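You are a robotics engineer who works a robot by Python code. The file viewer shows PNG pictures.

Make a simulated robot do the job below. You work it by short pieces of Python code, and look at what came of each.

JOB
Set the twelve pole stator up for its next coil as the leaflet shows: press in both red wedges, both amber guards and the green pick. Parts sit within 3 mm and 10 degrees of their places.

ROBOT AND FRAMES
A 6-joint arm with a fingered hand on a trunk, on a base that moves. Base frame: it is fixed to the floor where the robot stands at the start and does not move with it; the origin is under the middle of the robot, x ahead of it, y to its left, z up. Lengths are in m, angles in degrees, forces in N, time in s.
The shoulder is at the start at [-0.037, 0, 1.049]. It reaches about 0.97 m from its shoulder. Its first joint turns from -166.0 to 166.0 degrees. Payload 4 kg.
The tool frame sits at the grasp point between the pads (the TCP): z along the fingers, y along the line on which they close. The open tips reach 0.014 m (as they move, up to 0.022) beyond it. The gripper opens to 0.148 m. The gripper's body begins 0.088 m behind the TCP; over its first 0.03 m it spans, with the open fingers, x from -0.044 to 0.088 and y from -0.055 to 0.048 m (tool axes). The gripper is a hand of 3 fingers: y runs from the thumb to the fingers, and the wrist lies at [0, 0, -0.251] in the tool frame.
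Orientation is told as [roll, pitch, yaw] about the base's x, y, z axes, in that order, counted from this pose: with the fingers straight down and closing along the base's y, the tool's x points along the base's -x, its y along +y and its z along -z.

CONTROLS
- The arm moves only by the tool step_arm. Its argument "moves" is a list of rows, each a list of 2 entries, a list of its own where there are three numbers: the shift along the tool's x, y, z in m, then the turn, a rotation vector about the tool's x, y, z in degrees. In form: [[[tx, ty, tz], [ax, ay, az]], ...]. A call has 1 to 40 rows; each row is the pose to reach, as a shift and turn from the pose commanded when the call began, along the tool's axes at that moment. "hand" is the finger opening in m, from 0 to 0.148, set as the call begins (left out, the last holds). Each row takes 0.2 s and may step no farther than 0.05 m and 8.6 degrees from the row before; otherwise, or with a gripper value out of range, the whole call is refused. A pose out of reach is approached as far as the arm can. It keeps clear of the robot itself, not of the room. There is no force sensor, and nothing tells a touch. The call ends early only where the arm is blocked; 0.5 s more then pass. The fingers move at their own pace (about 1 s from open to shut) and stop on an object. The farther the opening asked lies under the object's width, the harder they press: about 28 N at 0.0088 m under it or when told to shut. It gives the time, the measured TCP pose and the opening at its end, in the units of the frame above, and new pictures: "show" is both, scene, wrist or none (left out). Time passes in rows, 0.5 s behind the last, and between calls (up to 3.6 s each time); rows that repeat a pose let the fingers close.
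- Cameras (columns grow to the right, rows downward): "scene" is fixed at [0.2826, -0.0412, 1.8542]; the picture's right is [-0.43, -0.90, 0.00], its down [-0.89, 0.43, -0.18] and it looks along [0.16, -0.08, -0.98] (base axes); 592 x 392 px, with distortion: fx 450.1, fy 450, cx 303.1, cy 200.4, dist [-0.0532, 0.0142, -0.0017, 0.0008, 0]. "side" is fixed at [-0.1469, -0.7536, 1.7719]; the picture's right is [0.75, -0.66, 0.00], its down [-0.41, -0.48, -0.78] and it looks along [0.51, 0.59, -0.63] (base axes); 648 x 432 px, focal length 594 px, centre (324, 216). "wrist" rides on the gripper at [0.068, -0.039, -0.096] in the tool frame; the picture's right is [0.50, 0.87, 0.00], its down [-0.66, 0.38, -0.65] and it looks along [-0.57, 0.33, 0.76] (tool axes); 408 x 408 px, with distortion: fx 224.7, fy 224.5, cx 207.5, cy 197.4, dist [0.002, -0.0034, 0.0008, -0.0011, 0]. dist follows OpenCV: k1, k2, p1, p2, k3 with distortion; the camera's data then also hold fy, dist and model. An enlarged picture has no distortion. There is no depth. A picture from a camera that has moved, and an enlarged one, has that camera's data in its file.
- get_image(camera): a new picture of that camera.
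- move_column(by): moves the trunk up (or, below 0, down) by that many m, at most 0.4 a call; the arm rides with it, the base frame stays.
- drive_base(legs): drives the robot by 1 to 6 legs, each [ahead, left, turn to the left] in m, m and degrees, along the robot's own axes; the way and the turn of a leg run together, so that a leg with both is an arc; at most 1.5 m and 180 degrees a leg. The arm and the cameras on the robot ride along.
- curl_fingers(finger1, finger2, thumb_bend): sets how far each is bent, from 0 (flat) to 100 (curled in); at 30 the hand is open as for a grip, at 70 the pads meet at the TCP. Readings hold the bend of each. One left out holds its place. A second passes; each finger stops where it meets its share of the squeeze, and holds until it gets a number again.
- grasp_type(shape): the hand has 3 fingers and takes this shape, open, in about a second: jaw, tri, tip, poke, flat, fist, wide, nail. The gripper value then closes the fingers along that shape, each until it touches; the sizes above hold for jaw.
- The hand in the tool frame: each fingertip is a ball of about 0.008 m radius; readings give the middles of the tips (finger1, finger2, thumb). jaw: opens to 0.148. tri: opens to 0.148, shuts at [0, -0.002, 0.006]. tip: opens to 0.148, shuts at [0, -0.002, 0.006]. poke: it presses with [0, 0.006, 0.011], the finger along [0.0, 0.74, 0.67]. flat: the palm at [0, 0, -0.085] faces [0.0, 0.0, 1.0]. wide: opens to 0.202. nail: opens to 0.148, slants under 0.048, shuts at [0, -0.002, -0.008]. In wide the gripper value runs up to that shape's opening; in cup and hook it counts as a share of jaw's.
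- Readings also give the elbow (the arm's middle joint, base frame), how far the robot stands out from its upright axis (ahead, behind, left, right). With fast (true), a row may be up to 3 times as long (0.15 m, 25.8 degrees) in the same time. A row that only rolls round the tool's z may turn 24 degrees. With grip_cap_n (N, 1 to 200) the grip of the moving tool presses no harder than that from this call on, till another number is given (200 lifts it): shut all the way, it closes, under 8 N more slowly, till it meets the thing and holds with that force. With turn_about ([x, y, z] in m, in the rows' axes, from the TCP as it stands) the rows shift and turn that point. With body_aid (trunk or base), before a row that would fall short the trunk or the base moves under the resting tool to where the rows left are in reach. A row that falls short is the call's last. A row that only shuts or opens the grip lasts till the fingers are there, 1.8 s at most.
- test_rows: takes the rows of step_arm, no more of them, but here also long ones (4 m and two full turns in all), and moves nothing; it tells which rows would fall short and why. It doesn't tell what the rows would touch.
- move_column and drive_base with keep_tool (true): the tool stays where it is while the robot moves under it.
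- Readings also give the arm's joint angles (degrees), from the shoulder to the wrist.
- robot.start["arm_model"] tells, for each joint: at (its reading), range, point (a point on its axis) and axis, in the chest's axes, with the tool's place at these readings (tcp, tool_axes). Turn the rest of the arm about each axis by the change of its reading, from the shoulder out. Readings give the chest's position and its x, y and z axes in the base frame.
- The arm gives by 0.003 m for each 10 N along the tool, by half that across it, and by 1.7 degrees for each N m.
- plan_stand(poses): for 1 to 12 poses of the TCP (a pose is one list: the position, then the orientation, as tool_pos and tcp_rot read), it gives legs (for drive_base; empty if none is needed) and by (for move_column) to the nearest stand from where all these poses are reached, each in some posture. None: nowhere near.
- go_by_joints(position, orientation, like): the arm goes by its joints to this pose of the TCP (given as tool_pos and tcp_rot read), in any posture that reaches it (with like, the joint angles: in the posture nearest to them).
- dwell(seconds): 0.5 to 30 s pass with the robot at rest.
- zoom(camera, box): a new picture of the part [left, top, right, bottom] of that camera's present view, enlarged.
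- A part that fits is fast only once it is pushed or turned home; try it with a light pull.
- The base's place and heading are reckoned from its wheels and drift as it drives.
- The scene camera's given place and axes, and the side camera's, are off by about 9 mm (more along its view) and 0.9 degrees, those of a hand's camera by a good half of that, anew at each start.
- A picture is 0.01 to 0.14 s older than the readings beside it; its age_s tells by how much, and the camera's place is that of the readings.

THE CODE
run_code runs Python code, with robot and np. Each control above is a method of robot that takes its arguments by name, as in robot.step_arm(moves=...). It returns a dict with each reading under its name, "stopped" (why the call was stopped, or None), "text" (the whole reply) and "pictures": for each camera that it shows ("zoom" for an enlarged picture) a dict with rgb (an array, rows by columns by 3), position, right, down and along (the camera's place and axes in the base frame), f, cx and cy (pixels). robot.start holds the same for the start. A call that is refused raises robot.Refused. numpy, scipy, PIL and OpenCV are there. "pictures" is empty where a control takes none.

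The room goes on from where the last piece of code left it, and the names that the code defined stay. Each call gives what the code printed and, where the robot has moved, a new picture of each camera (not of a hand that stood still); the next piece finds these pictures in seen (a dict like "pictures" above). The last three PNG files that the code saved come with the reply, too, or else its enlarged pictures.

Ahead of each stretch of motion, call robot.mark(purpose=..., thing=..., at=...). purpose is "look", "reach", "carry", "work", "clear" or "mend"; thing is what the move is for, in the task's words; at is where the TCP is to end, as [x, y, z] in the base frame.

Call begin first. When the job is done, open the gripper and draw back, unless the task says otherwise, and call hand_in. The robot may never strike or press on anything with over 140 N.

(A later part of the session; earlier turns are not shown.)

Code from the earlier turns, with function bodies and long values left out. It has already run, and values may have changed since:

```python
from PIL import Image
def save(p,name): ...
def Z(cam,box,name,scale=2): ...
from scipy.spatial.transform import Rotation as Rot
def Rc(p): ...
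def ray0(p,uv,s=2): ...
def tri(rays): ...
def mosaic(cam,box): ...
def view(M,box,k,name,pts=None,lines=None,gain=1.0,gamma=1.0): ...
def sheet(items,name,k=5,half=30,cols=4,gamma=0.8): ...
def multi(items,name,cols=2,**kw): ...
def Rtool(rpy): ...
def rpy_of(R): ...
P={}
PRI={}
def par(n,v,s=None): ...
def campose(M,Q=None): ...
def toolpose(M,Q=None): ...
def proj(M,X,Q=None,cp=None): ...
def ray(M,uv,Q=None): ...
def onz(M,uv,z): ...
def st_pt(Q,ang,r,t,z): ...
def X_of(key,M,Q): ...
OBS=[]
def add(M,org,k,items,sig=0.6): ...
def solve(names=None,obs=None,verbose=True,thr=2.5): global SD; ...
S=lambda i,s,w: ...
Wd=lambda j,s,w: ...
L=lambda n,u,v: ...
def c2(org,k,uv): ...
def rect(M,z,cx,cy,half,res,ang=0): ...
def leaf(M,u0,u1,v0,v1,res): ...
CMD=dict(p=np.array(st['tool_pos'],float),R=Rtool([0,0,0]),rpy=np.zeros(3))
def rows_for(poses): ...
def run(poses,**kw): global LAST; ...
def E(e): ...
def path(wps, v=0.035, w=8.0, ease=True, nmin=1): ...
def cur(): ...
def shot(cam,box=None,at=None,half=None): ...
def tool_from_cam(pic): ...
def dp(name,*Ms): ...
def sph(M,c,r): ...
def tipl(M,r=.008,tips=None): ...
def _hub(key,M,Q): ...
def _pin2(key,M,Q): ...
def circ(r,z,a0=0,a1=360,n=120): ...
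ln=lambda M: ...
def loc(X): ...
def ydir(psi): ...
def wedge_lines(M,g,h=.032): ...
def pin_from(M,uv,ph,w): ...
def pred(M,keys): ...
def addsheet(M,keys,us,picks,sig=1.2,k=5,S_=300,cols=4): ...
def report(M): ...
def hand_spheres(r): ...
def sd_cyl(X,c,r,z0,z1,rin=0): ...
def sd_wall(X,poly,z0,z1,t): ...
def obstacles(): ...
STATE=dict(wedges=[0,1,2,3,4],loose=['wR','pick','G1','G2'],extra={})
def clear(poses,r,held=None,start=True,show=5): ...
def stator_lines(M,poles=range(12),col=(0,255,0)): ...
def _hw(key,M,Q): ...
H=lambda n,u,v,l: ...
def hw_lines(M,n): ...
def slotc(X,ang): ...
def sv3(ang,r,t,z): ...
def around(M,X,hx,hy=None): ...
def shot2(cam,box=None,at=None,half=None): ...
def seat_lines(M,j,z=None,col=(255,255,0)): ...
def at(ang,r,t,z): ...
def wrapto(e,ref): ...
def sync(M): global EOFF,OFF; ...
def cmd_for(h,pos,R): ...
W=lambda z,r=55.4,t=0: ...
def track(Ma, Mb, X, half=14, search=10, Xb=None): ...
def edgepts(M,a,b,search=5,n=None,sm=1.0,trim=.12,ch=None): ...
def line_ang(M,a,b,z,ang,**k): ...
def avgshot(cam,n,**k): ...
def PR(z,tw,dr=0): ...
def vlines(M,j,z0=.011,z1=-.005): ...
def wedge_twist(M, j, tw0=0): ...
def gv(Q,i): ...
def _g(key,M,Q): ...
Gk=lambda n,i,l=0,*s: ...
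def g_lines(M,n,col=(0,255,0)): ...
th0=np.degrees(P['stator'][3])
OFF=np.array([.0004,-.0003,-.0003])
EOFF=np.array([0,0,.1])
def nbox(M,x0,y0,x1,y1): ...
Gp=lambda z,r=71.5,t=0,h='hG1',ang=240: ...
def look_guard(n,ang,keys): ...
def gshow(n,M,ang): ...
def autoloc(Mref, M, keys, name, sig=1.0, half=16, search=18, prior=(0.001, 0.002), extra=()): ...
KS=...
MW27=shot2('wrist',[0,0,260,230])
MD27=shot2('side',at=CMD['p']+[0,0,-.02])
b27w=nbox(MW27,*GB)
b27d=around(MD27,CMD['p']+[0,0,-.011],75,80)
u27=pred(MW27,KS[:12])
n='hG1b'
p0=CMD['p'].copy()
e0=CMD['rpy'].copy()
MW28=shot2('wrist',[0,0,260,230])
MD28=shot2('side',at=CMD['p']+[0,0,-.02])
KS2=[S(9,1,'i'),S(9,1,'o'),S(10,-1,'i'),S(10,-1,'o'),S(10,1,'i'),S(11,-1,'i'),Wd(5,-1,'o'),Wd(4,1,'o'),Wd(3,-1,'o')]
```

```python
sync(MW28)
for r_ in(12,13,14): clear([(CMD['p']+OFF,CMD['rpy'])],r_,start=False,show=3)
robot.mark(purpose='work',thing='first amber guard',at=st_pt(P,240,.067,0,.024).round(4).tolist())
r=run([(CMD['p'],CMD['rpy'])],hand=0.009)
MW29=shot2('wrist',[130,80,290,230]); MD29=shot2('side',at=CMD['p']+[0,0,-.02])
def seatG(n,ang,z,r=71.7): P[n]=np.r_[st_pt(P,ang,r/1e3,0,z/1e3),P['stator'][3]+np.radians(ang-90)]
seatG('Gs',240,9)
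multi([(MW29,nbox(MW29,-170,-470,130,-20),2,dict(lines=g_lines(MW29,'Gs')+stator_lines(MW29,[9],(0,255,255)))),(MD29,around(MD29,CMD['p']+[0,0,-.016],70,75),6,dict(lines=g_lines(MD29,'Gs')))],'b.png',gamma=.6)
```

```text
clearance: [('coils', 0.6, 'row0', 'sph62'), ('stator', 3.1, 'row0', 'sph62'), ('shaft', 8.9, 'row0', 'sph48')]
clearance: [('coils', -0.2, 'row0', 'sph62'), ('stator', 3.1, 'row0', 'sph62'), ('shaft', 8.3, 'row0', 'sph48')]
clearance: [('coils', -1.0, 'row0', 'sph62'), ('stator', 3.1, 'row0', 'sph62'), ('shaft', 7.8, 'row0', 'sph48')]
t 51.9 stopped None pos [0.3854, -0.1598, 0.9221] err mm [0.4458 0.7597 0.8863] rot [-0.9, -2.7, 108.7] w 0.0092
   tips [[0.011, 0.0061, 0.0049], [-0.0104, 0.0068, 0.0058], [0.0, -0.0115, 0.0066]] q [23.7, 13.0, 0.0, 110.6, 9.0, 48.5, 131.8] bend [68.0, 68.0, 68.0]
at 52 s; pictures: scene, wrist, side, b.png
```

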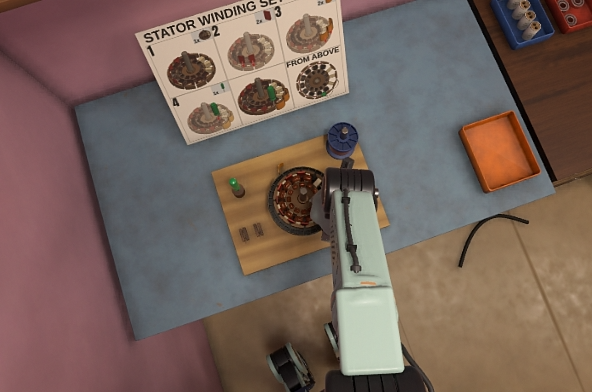

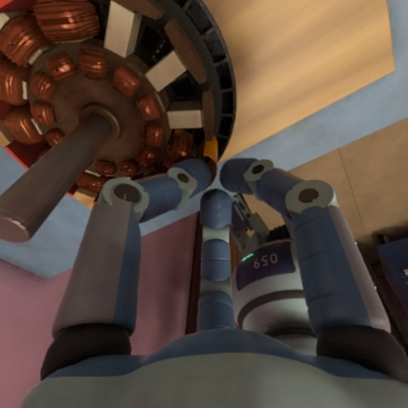

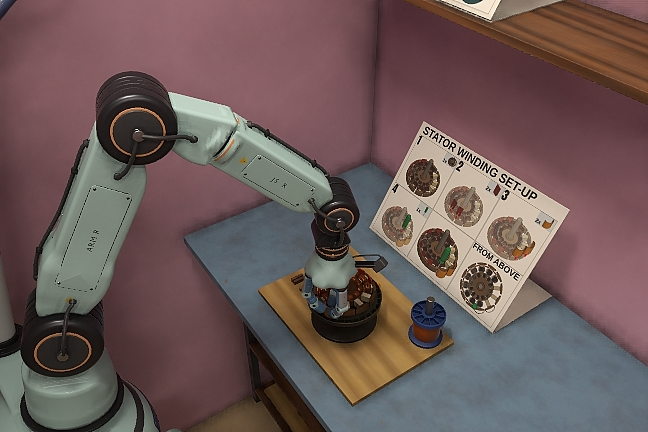

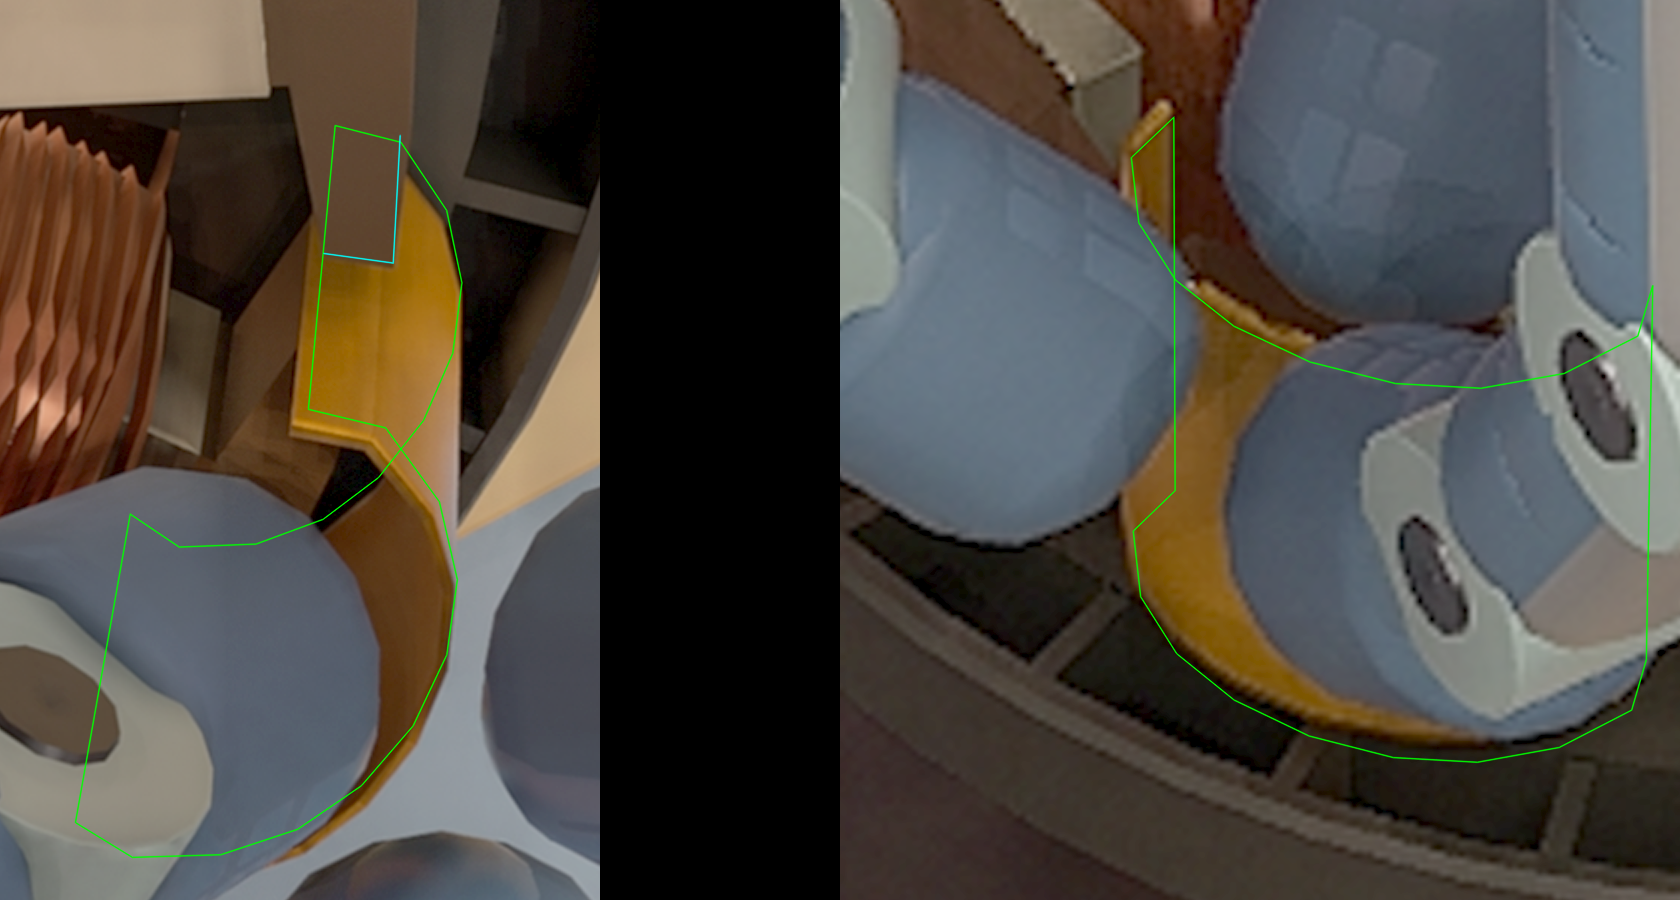

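```python
MW29['pose']=toolpose(MW28); MD29['pose']=toolpose(MW28)
bw=nbox(MW29,-170,-470,130,-20); bd=around(MD29,CMD['p']+[0,0,-.016],70,75)
P['Gd']=P['Gs'].copy(); n='Gd'; i0=len(OBS)
add(MW29,bw[:2],2,[(Gk(n,5),(292,427)),(Gk(n,4),(373,446)),(Gk(n,3),(433,520)),(Gk(n,2),(452,597)),(Gk(n,1),(445,672)),(Gk(n,0),(413,743)),(Gk(n,-1),(364,803))],1.2)
add(MD29,bd[:2],6,[(Gk(n,-5),(1166-840,102)),(Gk(n,-4),(1124-840,144))],.7)
solve([n],OBS[i0:]); del OBS[i0:]; gshow(n,MW29,240); print('twist',(np.degrees(P[n][3]-P['Gs'][3])+180)%360-180,slotc(P[n][:3],240))
def press_pose(ang,r,t,z,tilt,yaw=0):
    # both shut fingertips' lowest points straddle (r,t) at height z; hand leans outward by tilt
    R=Rtool([0,0,th0+ang-90+yaw])@Rot.from_euler('x',tilt,degrees=True).as_matrix()
    p=st_pt(P,ang,r/1e3,t/1e3,(z+9.7)/1e3)-R@np.array([0,.004,.0068])
    return p,wrapto(rpy_of(R),CMD['rpy'])
for tilt in(0,6,10,-10):
    p,e=press_pose(240,70.6,0,7.5,tilt); print(tilt,slotc(p,240),e,end=' '); clear([(p,e)],8,start=False,show=3)
```

```text
rms(sig) 0.541628149781528
0 [[58.18, 14.09, 10.59], [61.86, 15.02, 10.59], [71.71, 0.09, 10.59], [62.86, -15.46, 10.59], [59.13, -14.77, 10.59]]
1 [[58.18, 14.09, -19.5], [61.86, 15.02, -19.5], [71.71, 0.09, -19.5], [62.86, -15.46, -19.5], [59.13, -14.77, -19.5]]
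twist 1.8843054799360175 [71.7107  0.0872 10.5854]
0 [66.6 -0.  24. ] [   0.        0.     -247.2551] clearance: [('shaft', 1.1, 'row0', 'sph48'), ('coils', 1.6, 'row0', 'sph62'), ('stator', 7.5, 'row0', 'sph62')]
6 [67.3327  0.     24.3809] [  -6.        0.     -247.2551] clearance: [('coils', 2.8, 'row0', 'sph62'), ('shaft', 6.1, 'row0', 'sph48'), ('stator', 8.9, 'row0', 'sph62')]
10 [67.8416 -0.     24.5913] [ -10.        0.     -247.2551] clearance: [('coils', 3.7, 'row0', 'sph62'), ('stator', 9.1, 'row0', 'sph20'), ('shaft', 9.6, 'row0', 'sph48')]
-10 [65.48    0.     23.2021] [  10.        0.     -247.2551] clearance: [('shaft', -6.1, 'row0', 'sph45'), ('coils', -0.3, 'row0', 'sph62'), ('stator', 5.2, 'row0', 'sph62')]
at 52 s; pictures: none, as the robot has not moved
```

```python
def PG(ang,z,tilt=10,r=70.6,t=0,yaw=0):
    p,e=press_pose(ang,r,t,z,tilt,yaw); return p-OFF,e-EOFF*[0,0,1]
p0=CMD['p'].copy(); e0=CMD['rpy'].copy()
ps1=[(p0+[0,0,.006],e0),PG(240,15,4,r=75,yaw=-1.5)]
ps2=[PG(240,15.5,8,r=72),PG(240,14.5),PG(240,11.5),PG(240,8),PG(240,4.5),PG(240,2.2)]
clear(ps1,12.5,show=3); clear([ps1[-1]]+ps2[:4],10,start=False,show=3)
r=run(ps1); r=run(ps2,hand=0.0)
MW30=shot2('wrist',[130,80,290,230]); MD30=shot2('side',at=CMD['p']+[0,0,-.02])
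multi([(MW30,nbox(MW30,-170,-470,230,-20),2),(MD30,around(MD30,P['Gs'][:3]+[0,0,-.012],80,75),6,dict(lines=g_lines(MD30,'Gs')))],'b.png',gamma=.6)
```

```text
clearance: [('coils', 0.9, 'row0', 'sph62'), ('stator', 4.3, 'row0', 'sph62'), ('shaft', 7.7, 'row1', 'sph48')]
clearance: [('coils', 3.5, 'row3', 'sph62'), ('shaft', 8.8, 'row0', 'sph48'), ('stator', 9.6, 'row3', 'sph20')]
t 52.8 stopped None pos [0.3882, -0.1609, 0.9332] err mm [ 0.4306 -0.1388 -0.4041] rot [-3.7, 0.0, 110.9] w 0.0098
   tips [[0.011, 0.0061, 0.0049], [-0.0109, 0.0067, 0.0057], [0.0, -0.0115, 0.0066]] q [23.6, 10.1, 0.0, 112.8, 9.3, 45.5, 129.6] bend [68.0, 68.0, 67.0]
t 54.3 stopped None pos [0.3895, -0.1583, 0.9272] err mm [-1.5942  0.9676  6.067 ] rot [-10.1, 0.1, 112.4] w 0.0001
   tips [[0.0062, 0.0027, 0.0061], [-0.0061, 0.0033, 0.006], [0.0003, -0.0067, 0.0077]] q [26.0, 9.0, 0.0, 116.8, 18.9, 39.5, 118.3] bend [70.0, 71.0, 70.0]
at 54 s; pictures: scene, wrist, side, b.png
```

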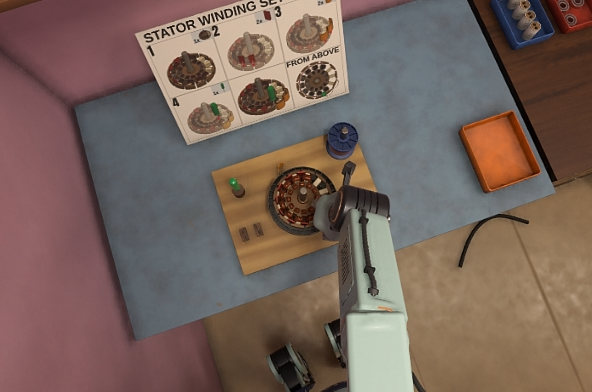

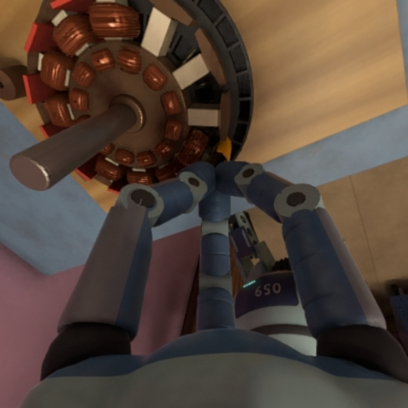

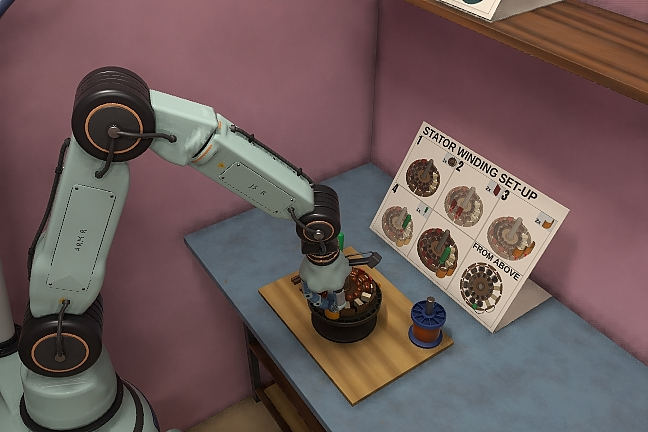

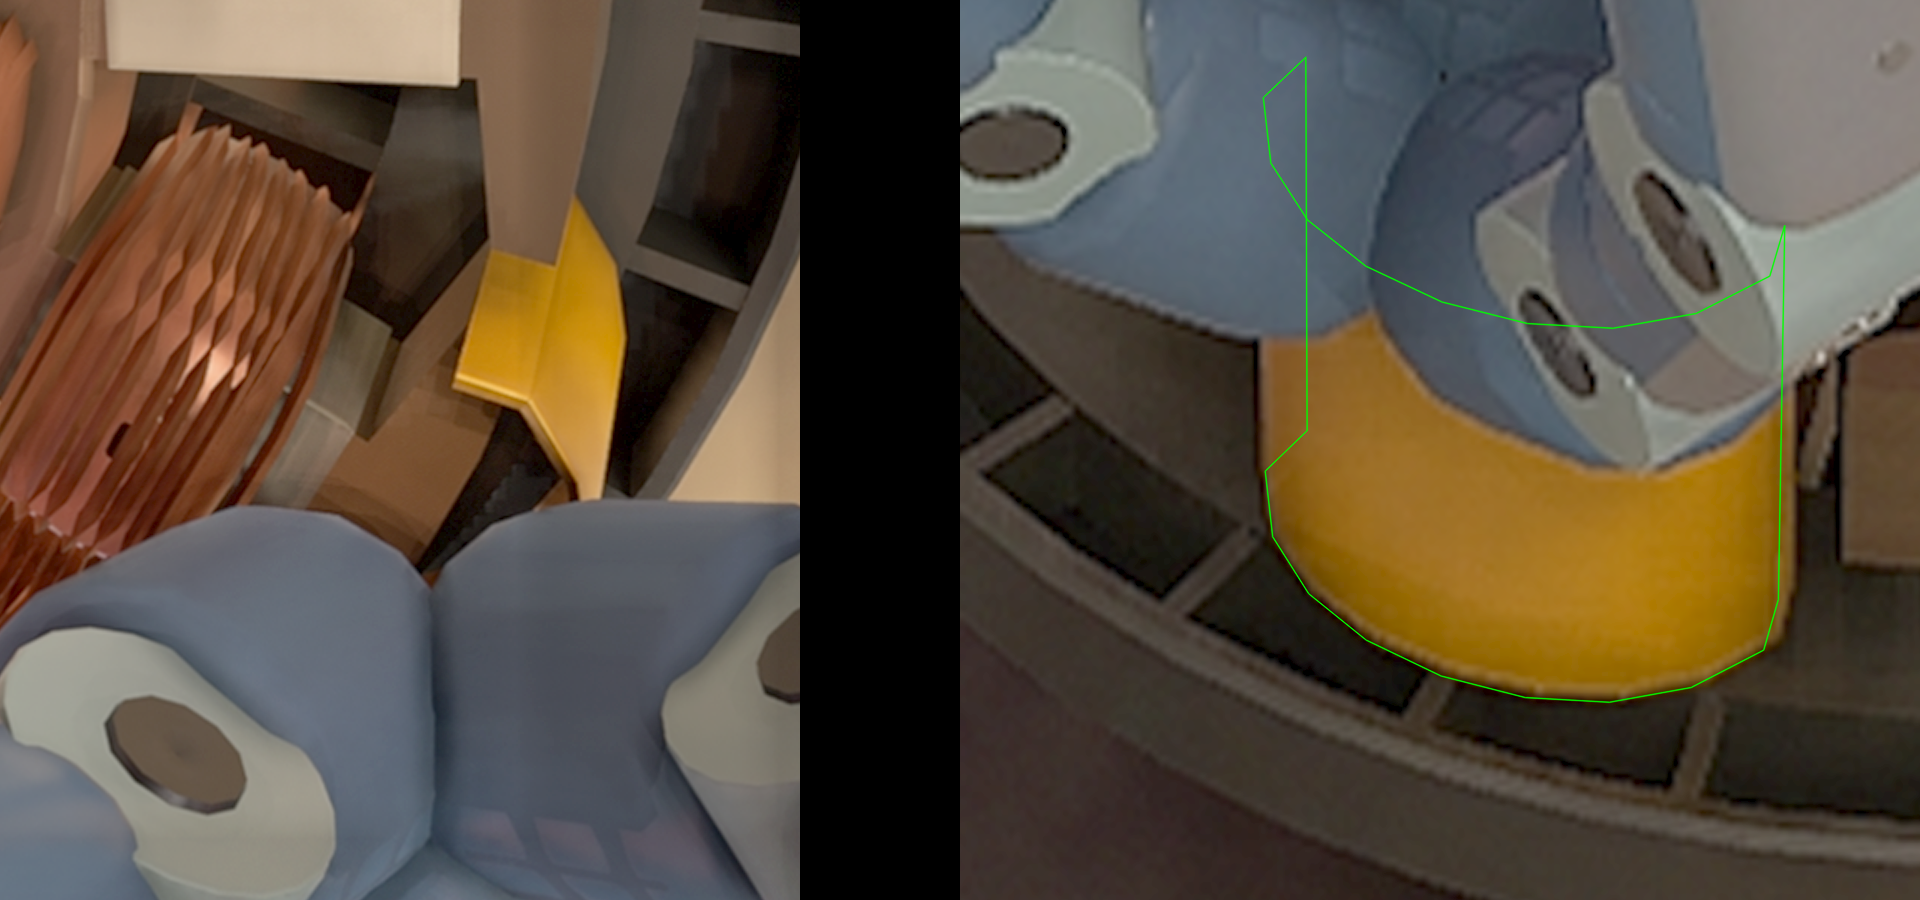

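```python
A=robot.get_image(camera='scene'); B=robot.get_image(camera='side')
a=A['pictures']['scene']['rgb']; b=B['pictures']['side']['rgb']
Image.fromarray(a).resize((1184,784),Image.BICUBIC).save('a.png'); Image.fromarray(b).resize((1296,864),Image.BICUBIC).save('b.png')
```

```text
at 54 s; pictures: a.png, b.png
```

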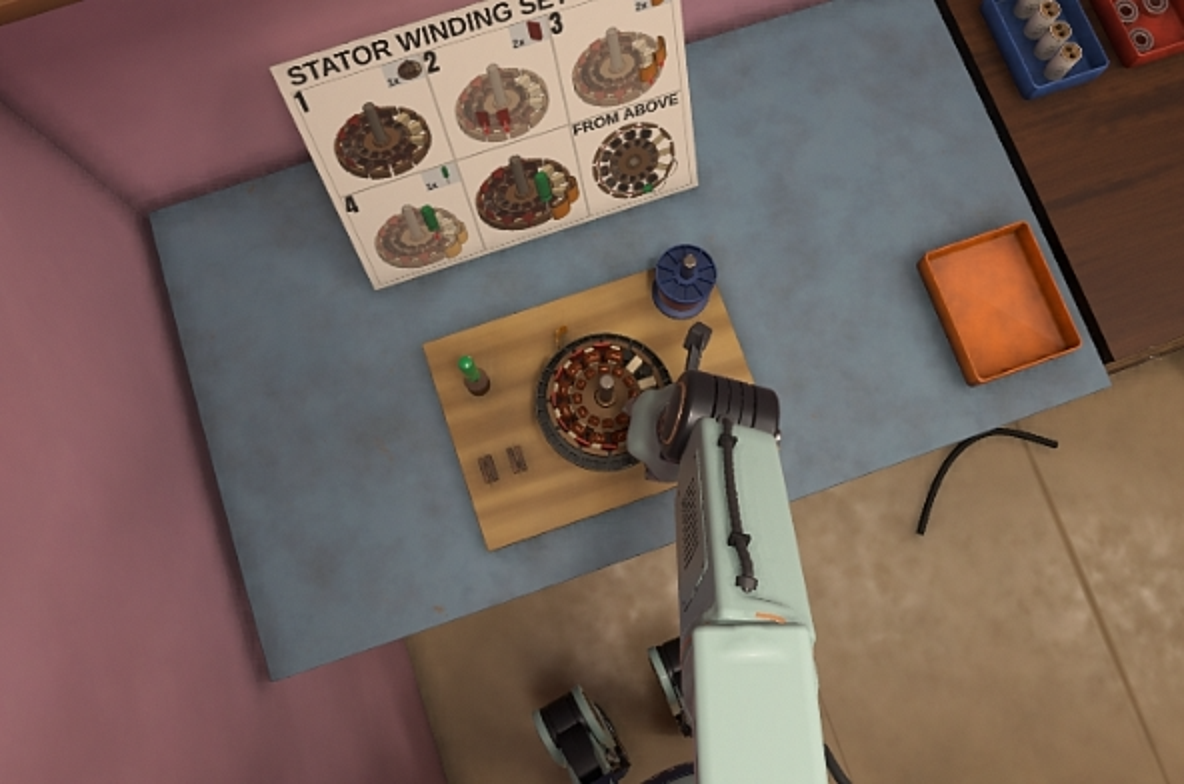

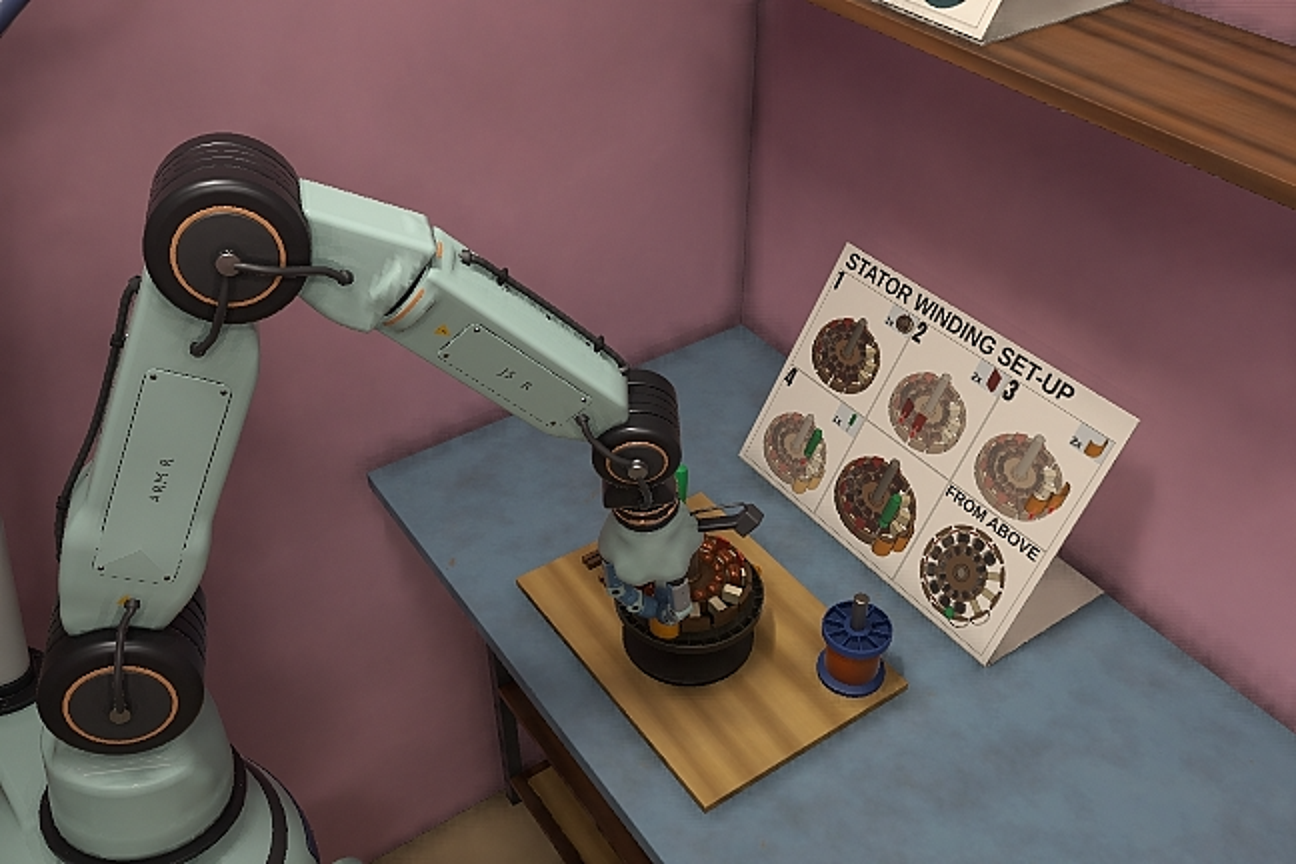

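```python
def G2pose(tilt,dz=0,dy=0,dx=0,dyaw=0):
    g=P['G2']; Rg=Rtool([0,0,np.degrees(g[3])+dyaw])
    R=Rg@Rot.from_euler('y',tilt,degrees=True).as_matrix()
    # fingertip-centre point (tool z=+6) lies 4.5 mm under the rim, wall at tool y=-2
    p=g[:3]+Rg@np.array([dx,dy,4.5-dz])/1e3-R@np.array([0,-.002,.006])
    return p,wrapto(rpy_of(R),[0,0,-20])
for t in (0,8,10,12,15,18,-12):
    p,e=G2pose(t); print(t,p,e,'lean dir',-Rtool(e)[:,2])
    clear([(p,e)],16.8,start=False,show=6)
    clear([(p,e)],7,start=False,show=6)
```

```text
0 [ 0.5524 -0.1174  0.8426] [  0.       0.     -20.0292] lean dir [-0. -0.  1.]
clearance: [('shaft', -12.5, 'row0', 'sph87'), ('plate', -2.8, 'row0', 'sph6'), ('G2', 4.5, 'row0', 'sph62'), ('stator', 11.2, 'row0', 'sph6'), ('board', 15.7, 'row0', 'sph20'), ('foot', 16.8, 'row0', 'sph20')]
clearance: [('shaft', -12.5, 'row0', 'sph87'), ('G2', -4.0, 'row0', 'sph62'), ('plate', -2.5, 'row0', 'sph6'), ('stator', 11.5, 'row0', 'sph6'), ('board', 15.7, 'row0', 'sph20'), ('W1', 18.0, 'row0', 'sph86')]
8 [ 0.5532 -0.1177  0.8426] [ -0.       8.     -20.0292] lean dir [ 0.1308 -0.0477  0.9903]
clearance: [('plate', 0.9, 'row0', 'sph8'), ('shaft', 2.7, 'row0', 'sph87'), ('G2', 4.4, 'row0', 'sph41'), ('board', 13.5, 'row0', 'sph41'), ('stator', 14.9, 'row0', 'sph6'), ('foot', 17.0, 'row0', 'sph62')]
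clearance: [('G2', -4.1, 'row0', 'sph62'), ('plate', 1.5, 'row0', 'sph8'), ('shaft', 2.7, 'row0', 'sph87'), ('board', 14.7, 'row0', 'sph41'), ('stator', 15.3, 'row0', 'sph6'), ('foot', 19.9, 'row0', 'sph62')]
10 [ 0.5534 -0.1178  0.8425] [  0.      10.     -20.0292] lean dir [ 0.1631 -0.0595  0.9848]
clearance: [('plate', 1.8, 'row0', 'sph10'), ('G2', 4.4, 'row0', 'sph41'), ('shaft', 6.8, 'row0', 'sph87'), ('board', 13.0, 'row0', 'sph41'), ('stator', 15.9, 'row0', 'sph8'), ('foot', 17.0, 'row0', 'sph62')]
clearance: [('G2', -4.1, 'row0', 'sph62'), ('plate', 2.5, 'row0', 'sph8'), ('shaft', 6.8, 'row0', 'sph87'), ('board', 14.5, 'row0', 'sph41'), ('stator', 16.4, 'row0', 'sph6'), ('foot', 19.9, 'row0', 'sph62')]
12 [ 0.5536 -0.1179  0.8425] [  0.      12.     -20.0292] lean dir [ 0.1953 -0.0712  0.9781]
clearance: [('plate', 2.6, 'row0', 'sph10'), ('G2', 4.3, 'row0', 'sph41'), ('shaft', 11.0, 'row0', 'sph87'), ('board', 12.5, 'row0', 'sph41'), ('stator', 16.9, 'row0', 'sph8'), ('foot', 17.0, 'row0', 'sph62')]
clearance: [('G2', -4.1, 'row0', 'sph62'), ('plate', 3.5, 'row0', 'sph9'), ('shaft', 11.0, 'row0', 'sph87'), ('board', 14.2, 'row0', 'sph41'), ('stator', 17.5, 'row0', 'sph8'), ('foot', 19.9, 'row0', 'sph62')]
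15 [ 0.5539 -0.118   0.8424] [  0.      15.     -20.0292] lean dir [ 0.2432 -0.0886  0.9659]
clearance: [('plate', 3.9, 'row0', 'sph10'), ('G2', 4.2, 'row0', 'sph41'), ('board', 11.7, 'row0', 'sph41'), ('foot', 16.9, 'row0', 'sph62'), ('shaft', 17.5, 'row0', 'sph87'), ('stator', 18.2, 'row0', 'sph9')]
clearance: [('G2', -4.1, 'row0', 'sph62'), ('plate', 4.9, 'row0', 'sph10'), ('board', 13.9, 'row0', 'sph41'), ('shaft', 17.5, 'row0', 'sph87'), ('stator', 19.1, 'row0', 'sph8'), ('foot', 19.9, 'row0', 'sph62')]
18 [ 0.5542 -0.1181  0.8423] [ -0.      18.     -20.0292] lean dir [ 0.2903 -0.1058  0.9511]
clearance: [('G2', 4.0, 'row0', 'sph60'), ('plate', 4.8, 'row0', 'sph11'), ('board', 10.9, 'row0', 'sph41'), ('foot', 16.9, 'row0', 'sph62'), ('stator', 19.7, 'row0', 'sph9'), ('shaft', 24.0, 'row0', 'sph87')]
clearance: [('G2', -4.1, 'row0', 'sph62'), ('plate', 6.2, 'row0', 'sph10'), ('board', 13.5, 'row0', 'sph41'), ('foot', 19.9, 'row0', 'sph62'), ('stator', 20.6, 'row0', 'sph9'), ('shaft', 24.0, 'row0', 'sph87')]
-12 [ 0.5513 -0.117   0.8425] [  0.     -12.     -20.0292] lean dir [-0.1953  0.0712  0.9781]
clearance: [('shaft', -16.5, 'row0', 'sph87'), ('plate', -11.1, 'row0', 'sph48'), ('stator', -1.8, 'row0', 'sph45'), ('coils', 0.4, 'row0', 'sph87'), ('W0', 3.1, 'row0', 'sph44'), ('G2', 4.3, 'row0', 'sph20')]
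clearance: [('shaft', -16.5, 'row0', 'sph87'), ('plate', -10.9, 'row0', 'sph48'), ('G2', -4.1, 'row0', 'sph62'), ('stator', -1.6, 'row0', 'sph45'), ('coils', 0.4, 'row0', 'sph87'), ('W0', 3.3, 'row0', 'sph44')]
at 54 s; pictures: none, as the robot has not moved
```

```python
STATE['extra']['G1s']=([X_of(Gk('Gs',i,0),None,P) for i in range(-5,6)],P['stator'][2]-.021,P['stator'][2]+.0095)
pg,eg=G2pose(15)
pg=pg-OFF; eg=eg-EOFF*[0,0,1]
wp1=[PG(240,10),PG(240,22,tilt=8),(at(250,74,0,56),[-4,0,-226])]
ps1=[wp1[0]]+[]
ps1=path(wp1,v=0.018,w=7)
print(len(ps1)); clear(ps1[2:],7,start=False)
for p,e in ps1: print(np.round(slotc(p+OFF,240),1),np.round(e,1))
```

```text
6
clearance: [('shaft', 13.4, 'row0', 'sph48'), ('G1s', 25.4, 'row0', 'sph41'), ('coils', 29.6, 'row0', 'sph62'), ('stator', 35.7, 'row0', 'sph20'), ('W6', 42.8, 'row0', 'sph62')]
[67.8 -0.  25.1] [ -10.     0.  -247.6]
[67.6  0.1 41.1] [  -7.6    0.  -247.4]
[69.1  3.8 51.1] [  -5.5    0.  -241.2]
[70.8  7.8 54.7] [  -4.6    0.  -234.5]
[72.3 11.5 55.9] [  -4.1    0.  -228.3]
[72.9 12.8 56. ] [  -4.    0. -226.]
at 54 s; pictures: none, as the robot has not moved
```

```python
wp1=[PG(240,12),(at(242,71,0,46),[-7,0,-243]),(at(252,76,0,66),[-3,0,-224])]
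ps1=path(wp1,v=0.016,w=7)
clear(ps1[1:],7,start=False)
robot.mark(purpose='clear',thing='first amber guard',at=ps1[-1][0].tolist())
r=run(ps1)
W30=avgshot('wrist',2,box=[0,0,408,408]) if False else shot2('wrist',box=[100,150,330,408])
D30=avgshot('side',2,at=st_pt(P,240,.065,0,0))
S30=avgshot('scene',2,at=st_pt(P,240,.065,0,0))
print(W30['rgb'].shape,D30['rgb'].shape,S30['rgb'].shape)
Xg=P['Gs'][:3]
multi([(D30,around(D30,Xg-[0,0,.008],110),3),(D30,around(D30,Xg-[0,0,.008],110),3,dict(lines=g_lines(D30,'Gs')))],'a.png',gamma=.75)
view(W30,[0,0,W30['rgb'].shape[1],W30['rgb'].shape[0]],.8,'b.png',lines=g_lines(W30,'Gs'),gamma=.8)
```

```text
clearance: [('shaft', 11.6, 'row0', 'sph48'), ('G1s', 15.7, 'row0', 'sph41'), ('coils', 20.8, 'row0', 'sph62'), ('stator', 26.3, 'row0', 'sph20'), ('W6', 35.7, 'row0', 'sph62')]
t 55.8 stopped None pos [0.392, -0.1752, 0.9671] err mm [ 0.7889  1.1523 -0.7417] rot [-3.1, 0.1, 136.0] w 0.0001
   tips [[0.0064, 0.004, 0.0059], [-0.0062, 0.0046, 0.0071], [-0.0003, -0.0062, 0.0076]] q [25.9, 9.4, 0.0, 107.6, 9.3, 53.0, 103.1] bend [70.0, 70.0, 70.0]
(1554, 1385, 3) (432, 648, 3) (394, 593, 3)
at 56 s; pictures: scene, wrist, side, a.png, b.png
```

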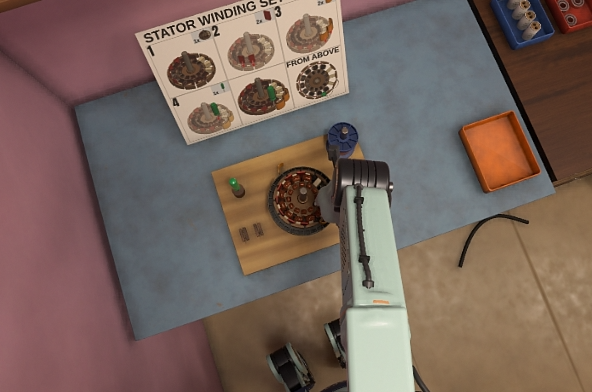

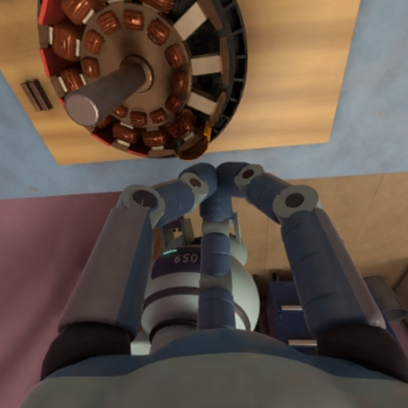

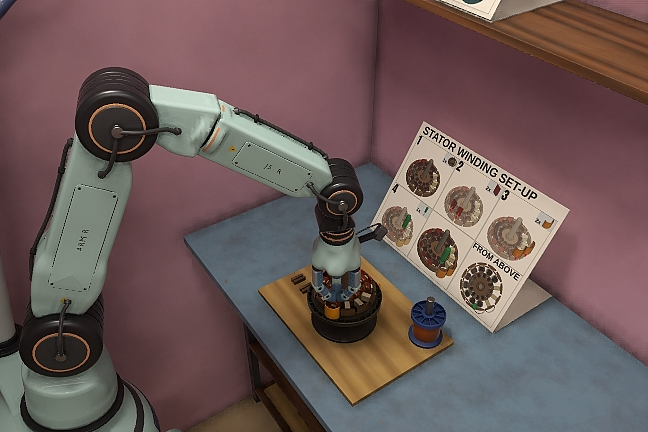

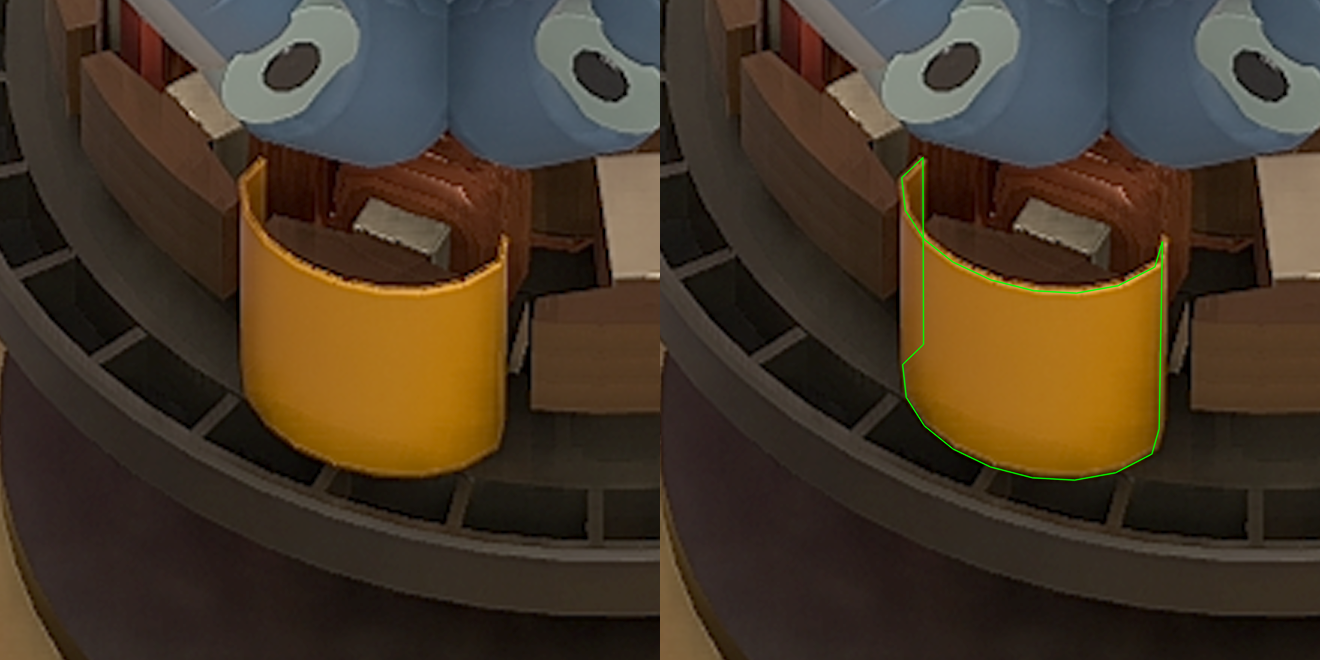

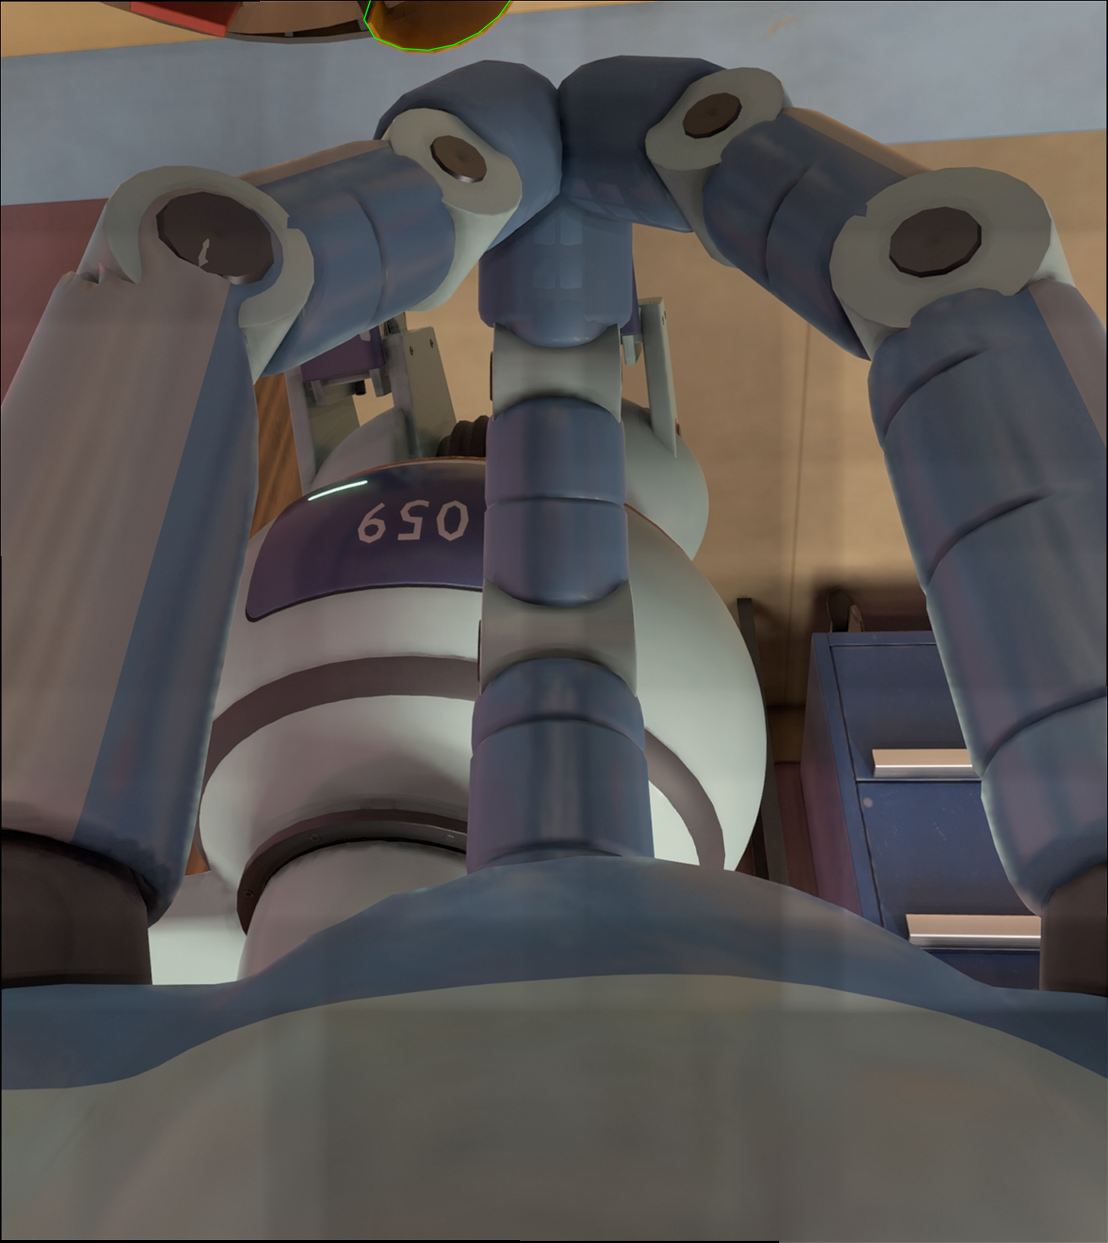

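```python
W30=shot2('wrist',box=[30,0,270,170])
view(W30,[0,0,W30['rgb'].shape[1],W30['rgb'].shape[0]],.9,'b.png',lines=g_lines(W30,'Gs'),gamma=.6)
seatG('Gt',240,10.6)
multi([(D30,around(D30,Xg-[0,0,.008],60),5,dict(lines=g_lines(D30,'Gs'))),(D30,around(D30,Xg-[0,0,.008],60),5,dict(lines=g_lines(D30,'Gt',(255,0,255))))],'a.png',gamma=.75)
```

```text
at 56 s; pictures: b.png, a.png
```

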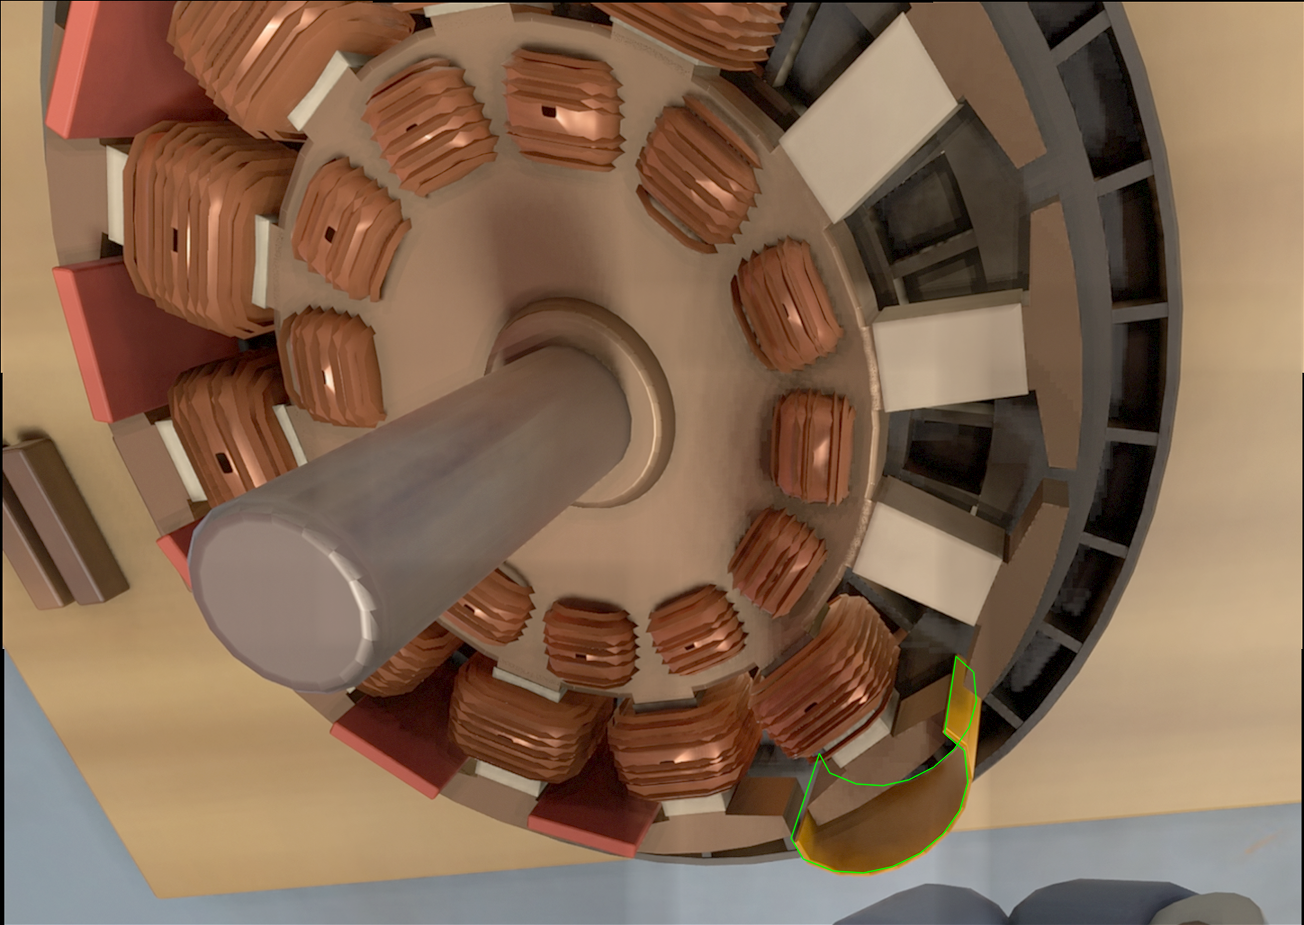

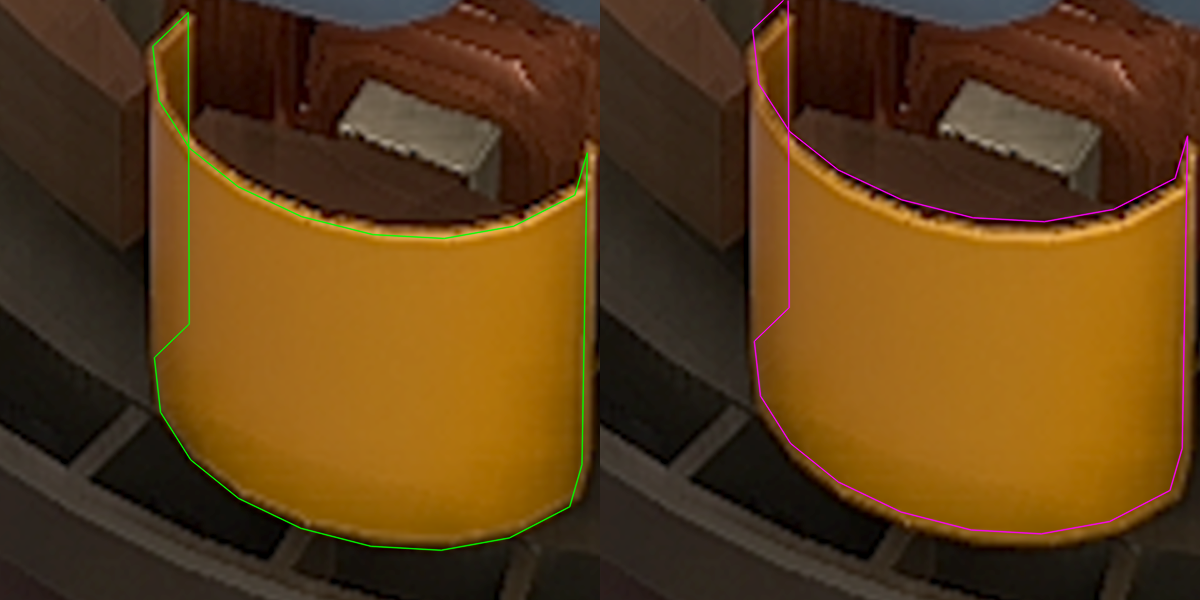

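```python
def G2c(tilt=15,dz=0,dy=0,dx=0,dyaw=0):
    p,e=G2pose(tilt,dz,dy,dx,dyaw); return p-OFF,e-EOFF*[0,0,1]
arm=np.array([[0,0,-z,.052] for z in (.16,.2,.25,.28)])
wp=[(at(300,84,0,66),[0,2,-165]),(at(355,98,0,54),[0,7,-95]),(G2c(13,dz=85,dx=-14)[0],[0,12,-52])]
ps=path(wp,v=0.03,w=8.3); print(len(ps)); clear(ps,16.8,held=arm,show=7)
ps_a=ps
print(robot.test_rows(moves=rows_for(ps))['text'])
# the way on
C0=dict(CMD); CMD.update(p=ps[-1][0],rpy=ps[-1][1],R=Rtool(ps[-1][1]))
psb=path([G2c(15,dz=48,dx=-9),G2c(15,dz=22,dx=-4)],v=.02,w=8); clear(psb,16.8,held=arm,show=7)
CMD.update(p=psb[-1][0],rpy=psb[-1][1],R=Rtool(psb[-1][1]))
psc=path([G2c(15,dz=10,dx=-1),G2c(15)],v=.01,w=8); clear(psc,16.8,held=arm,show=7)
CMD.update(C0)
```

```text
23
clearance: [('shaft', 23.6, 'row1', 'sph51'), ('W0', 26.7, 'row20', 'sph62'), ('stator', 27.3, 'row21', 'sph62'), ('W1', 28.9, 'row21', 'sph62'), ('spool', 30.4, 'row16', 'sph38'), ('coils', 33.0, 'row20', 'sph62'), ('plate', 34.3, 'row22', 'sph62')]
every row is in reach
fingertips at the last pose, as now bent (base frame): [[0.565, -0.113, 0.922], [0.573, -0.122, 0.919], [0.561, -0.124, 0.92]]
clearance: [('plate', 6.2, 'row7', 'sph13'), ('G2', 10.2, 'row7', 'sph62'), ('stator', 20.3, 'row7', 'sph13'), ('shaft', 20.9, 'row7', 'sph87'), ('W2', 27.6, 'row7', 'sph12'), ('W1', 28.9, 'row7', 'sph13'), ('W0', 31.0, 'row7', 'sph53')]
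clearance: [('G2', 3.7, 'row3', 'sph62'), ('plate', 4.0, 'row3', 'sph11'), ('board', 11.4, 'row3', 'sph41'), ('foot', 16.4, 'row3', 'sph62'), ('shaft', 16.9, 'row3', 'sph87'), ('stator', 18.5, 'row3', 'sph9'), ('W2', 25.3, 'row3', 'sph9')]
at 56 s; pictures: scene, wrist, side
```

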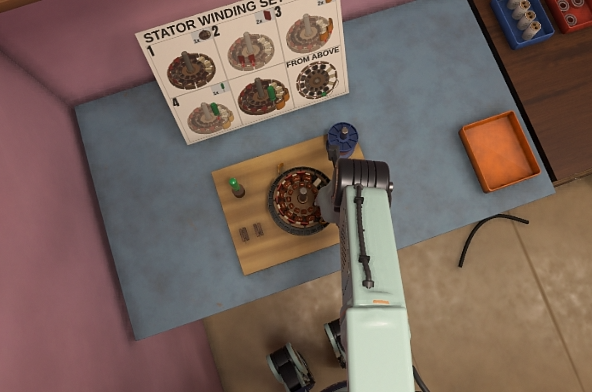

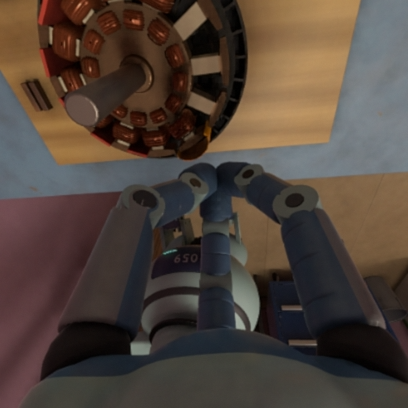

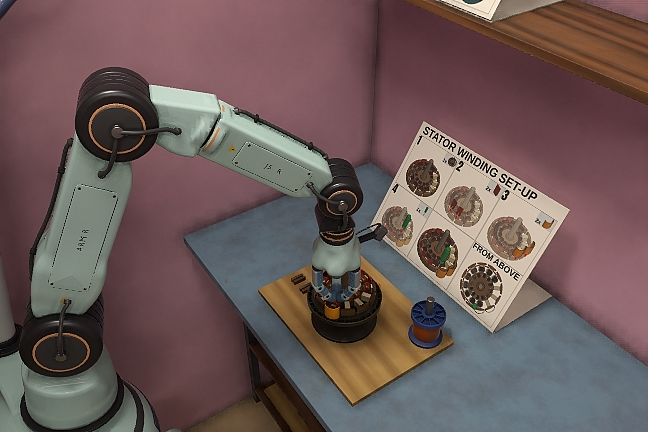

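```python
robot.mark(purpose='reach',thing='second amber guard',at=G2c(15)[0].tolist())
r=run(ps_a,hand=0.018)
W31=shot2('wrist',box=[80,20,330,220])
view(W31,[0,0,W31['rgb'].shape[1],W31['rgb'].shape[0]],.85,'b.png',lines=g_lines(W31,'G2')+stator_lines(W31,[0,1,2,11,10]),gamma=.7)
```

```text
t 60.9 stopped None pos [0.5677, -0.1205, 0.9266] err mm [ 1.1039  1.5353 -0.5301] rot [-0.1, 12.0, -52.0] w 0.0175
   tips [[0.0146, 0.0095, 0.0055], [-0.0149, 0.008, 0.0059], [0.0, -0.0171, 0.0065]] q [14.9, 41.9, 0.0, 57.6, 9.9, 80.5, -55.5] bend [65.0, 65.0, 65.0]
at 61 s; pictures: scene, wrist, side, b.png
```

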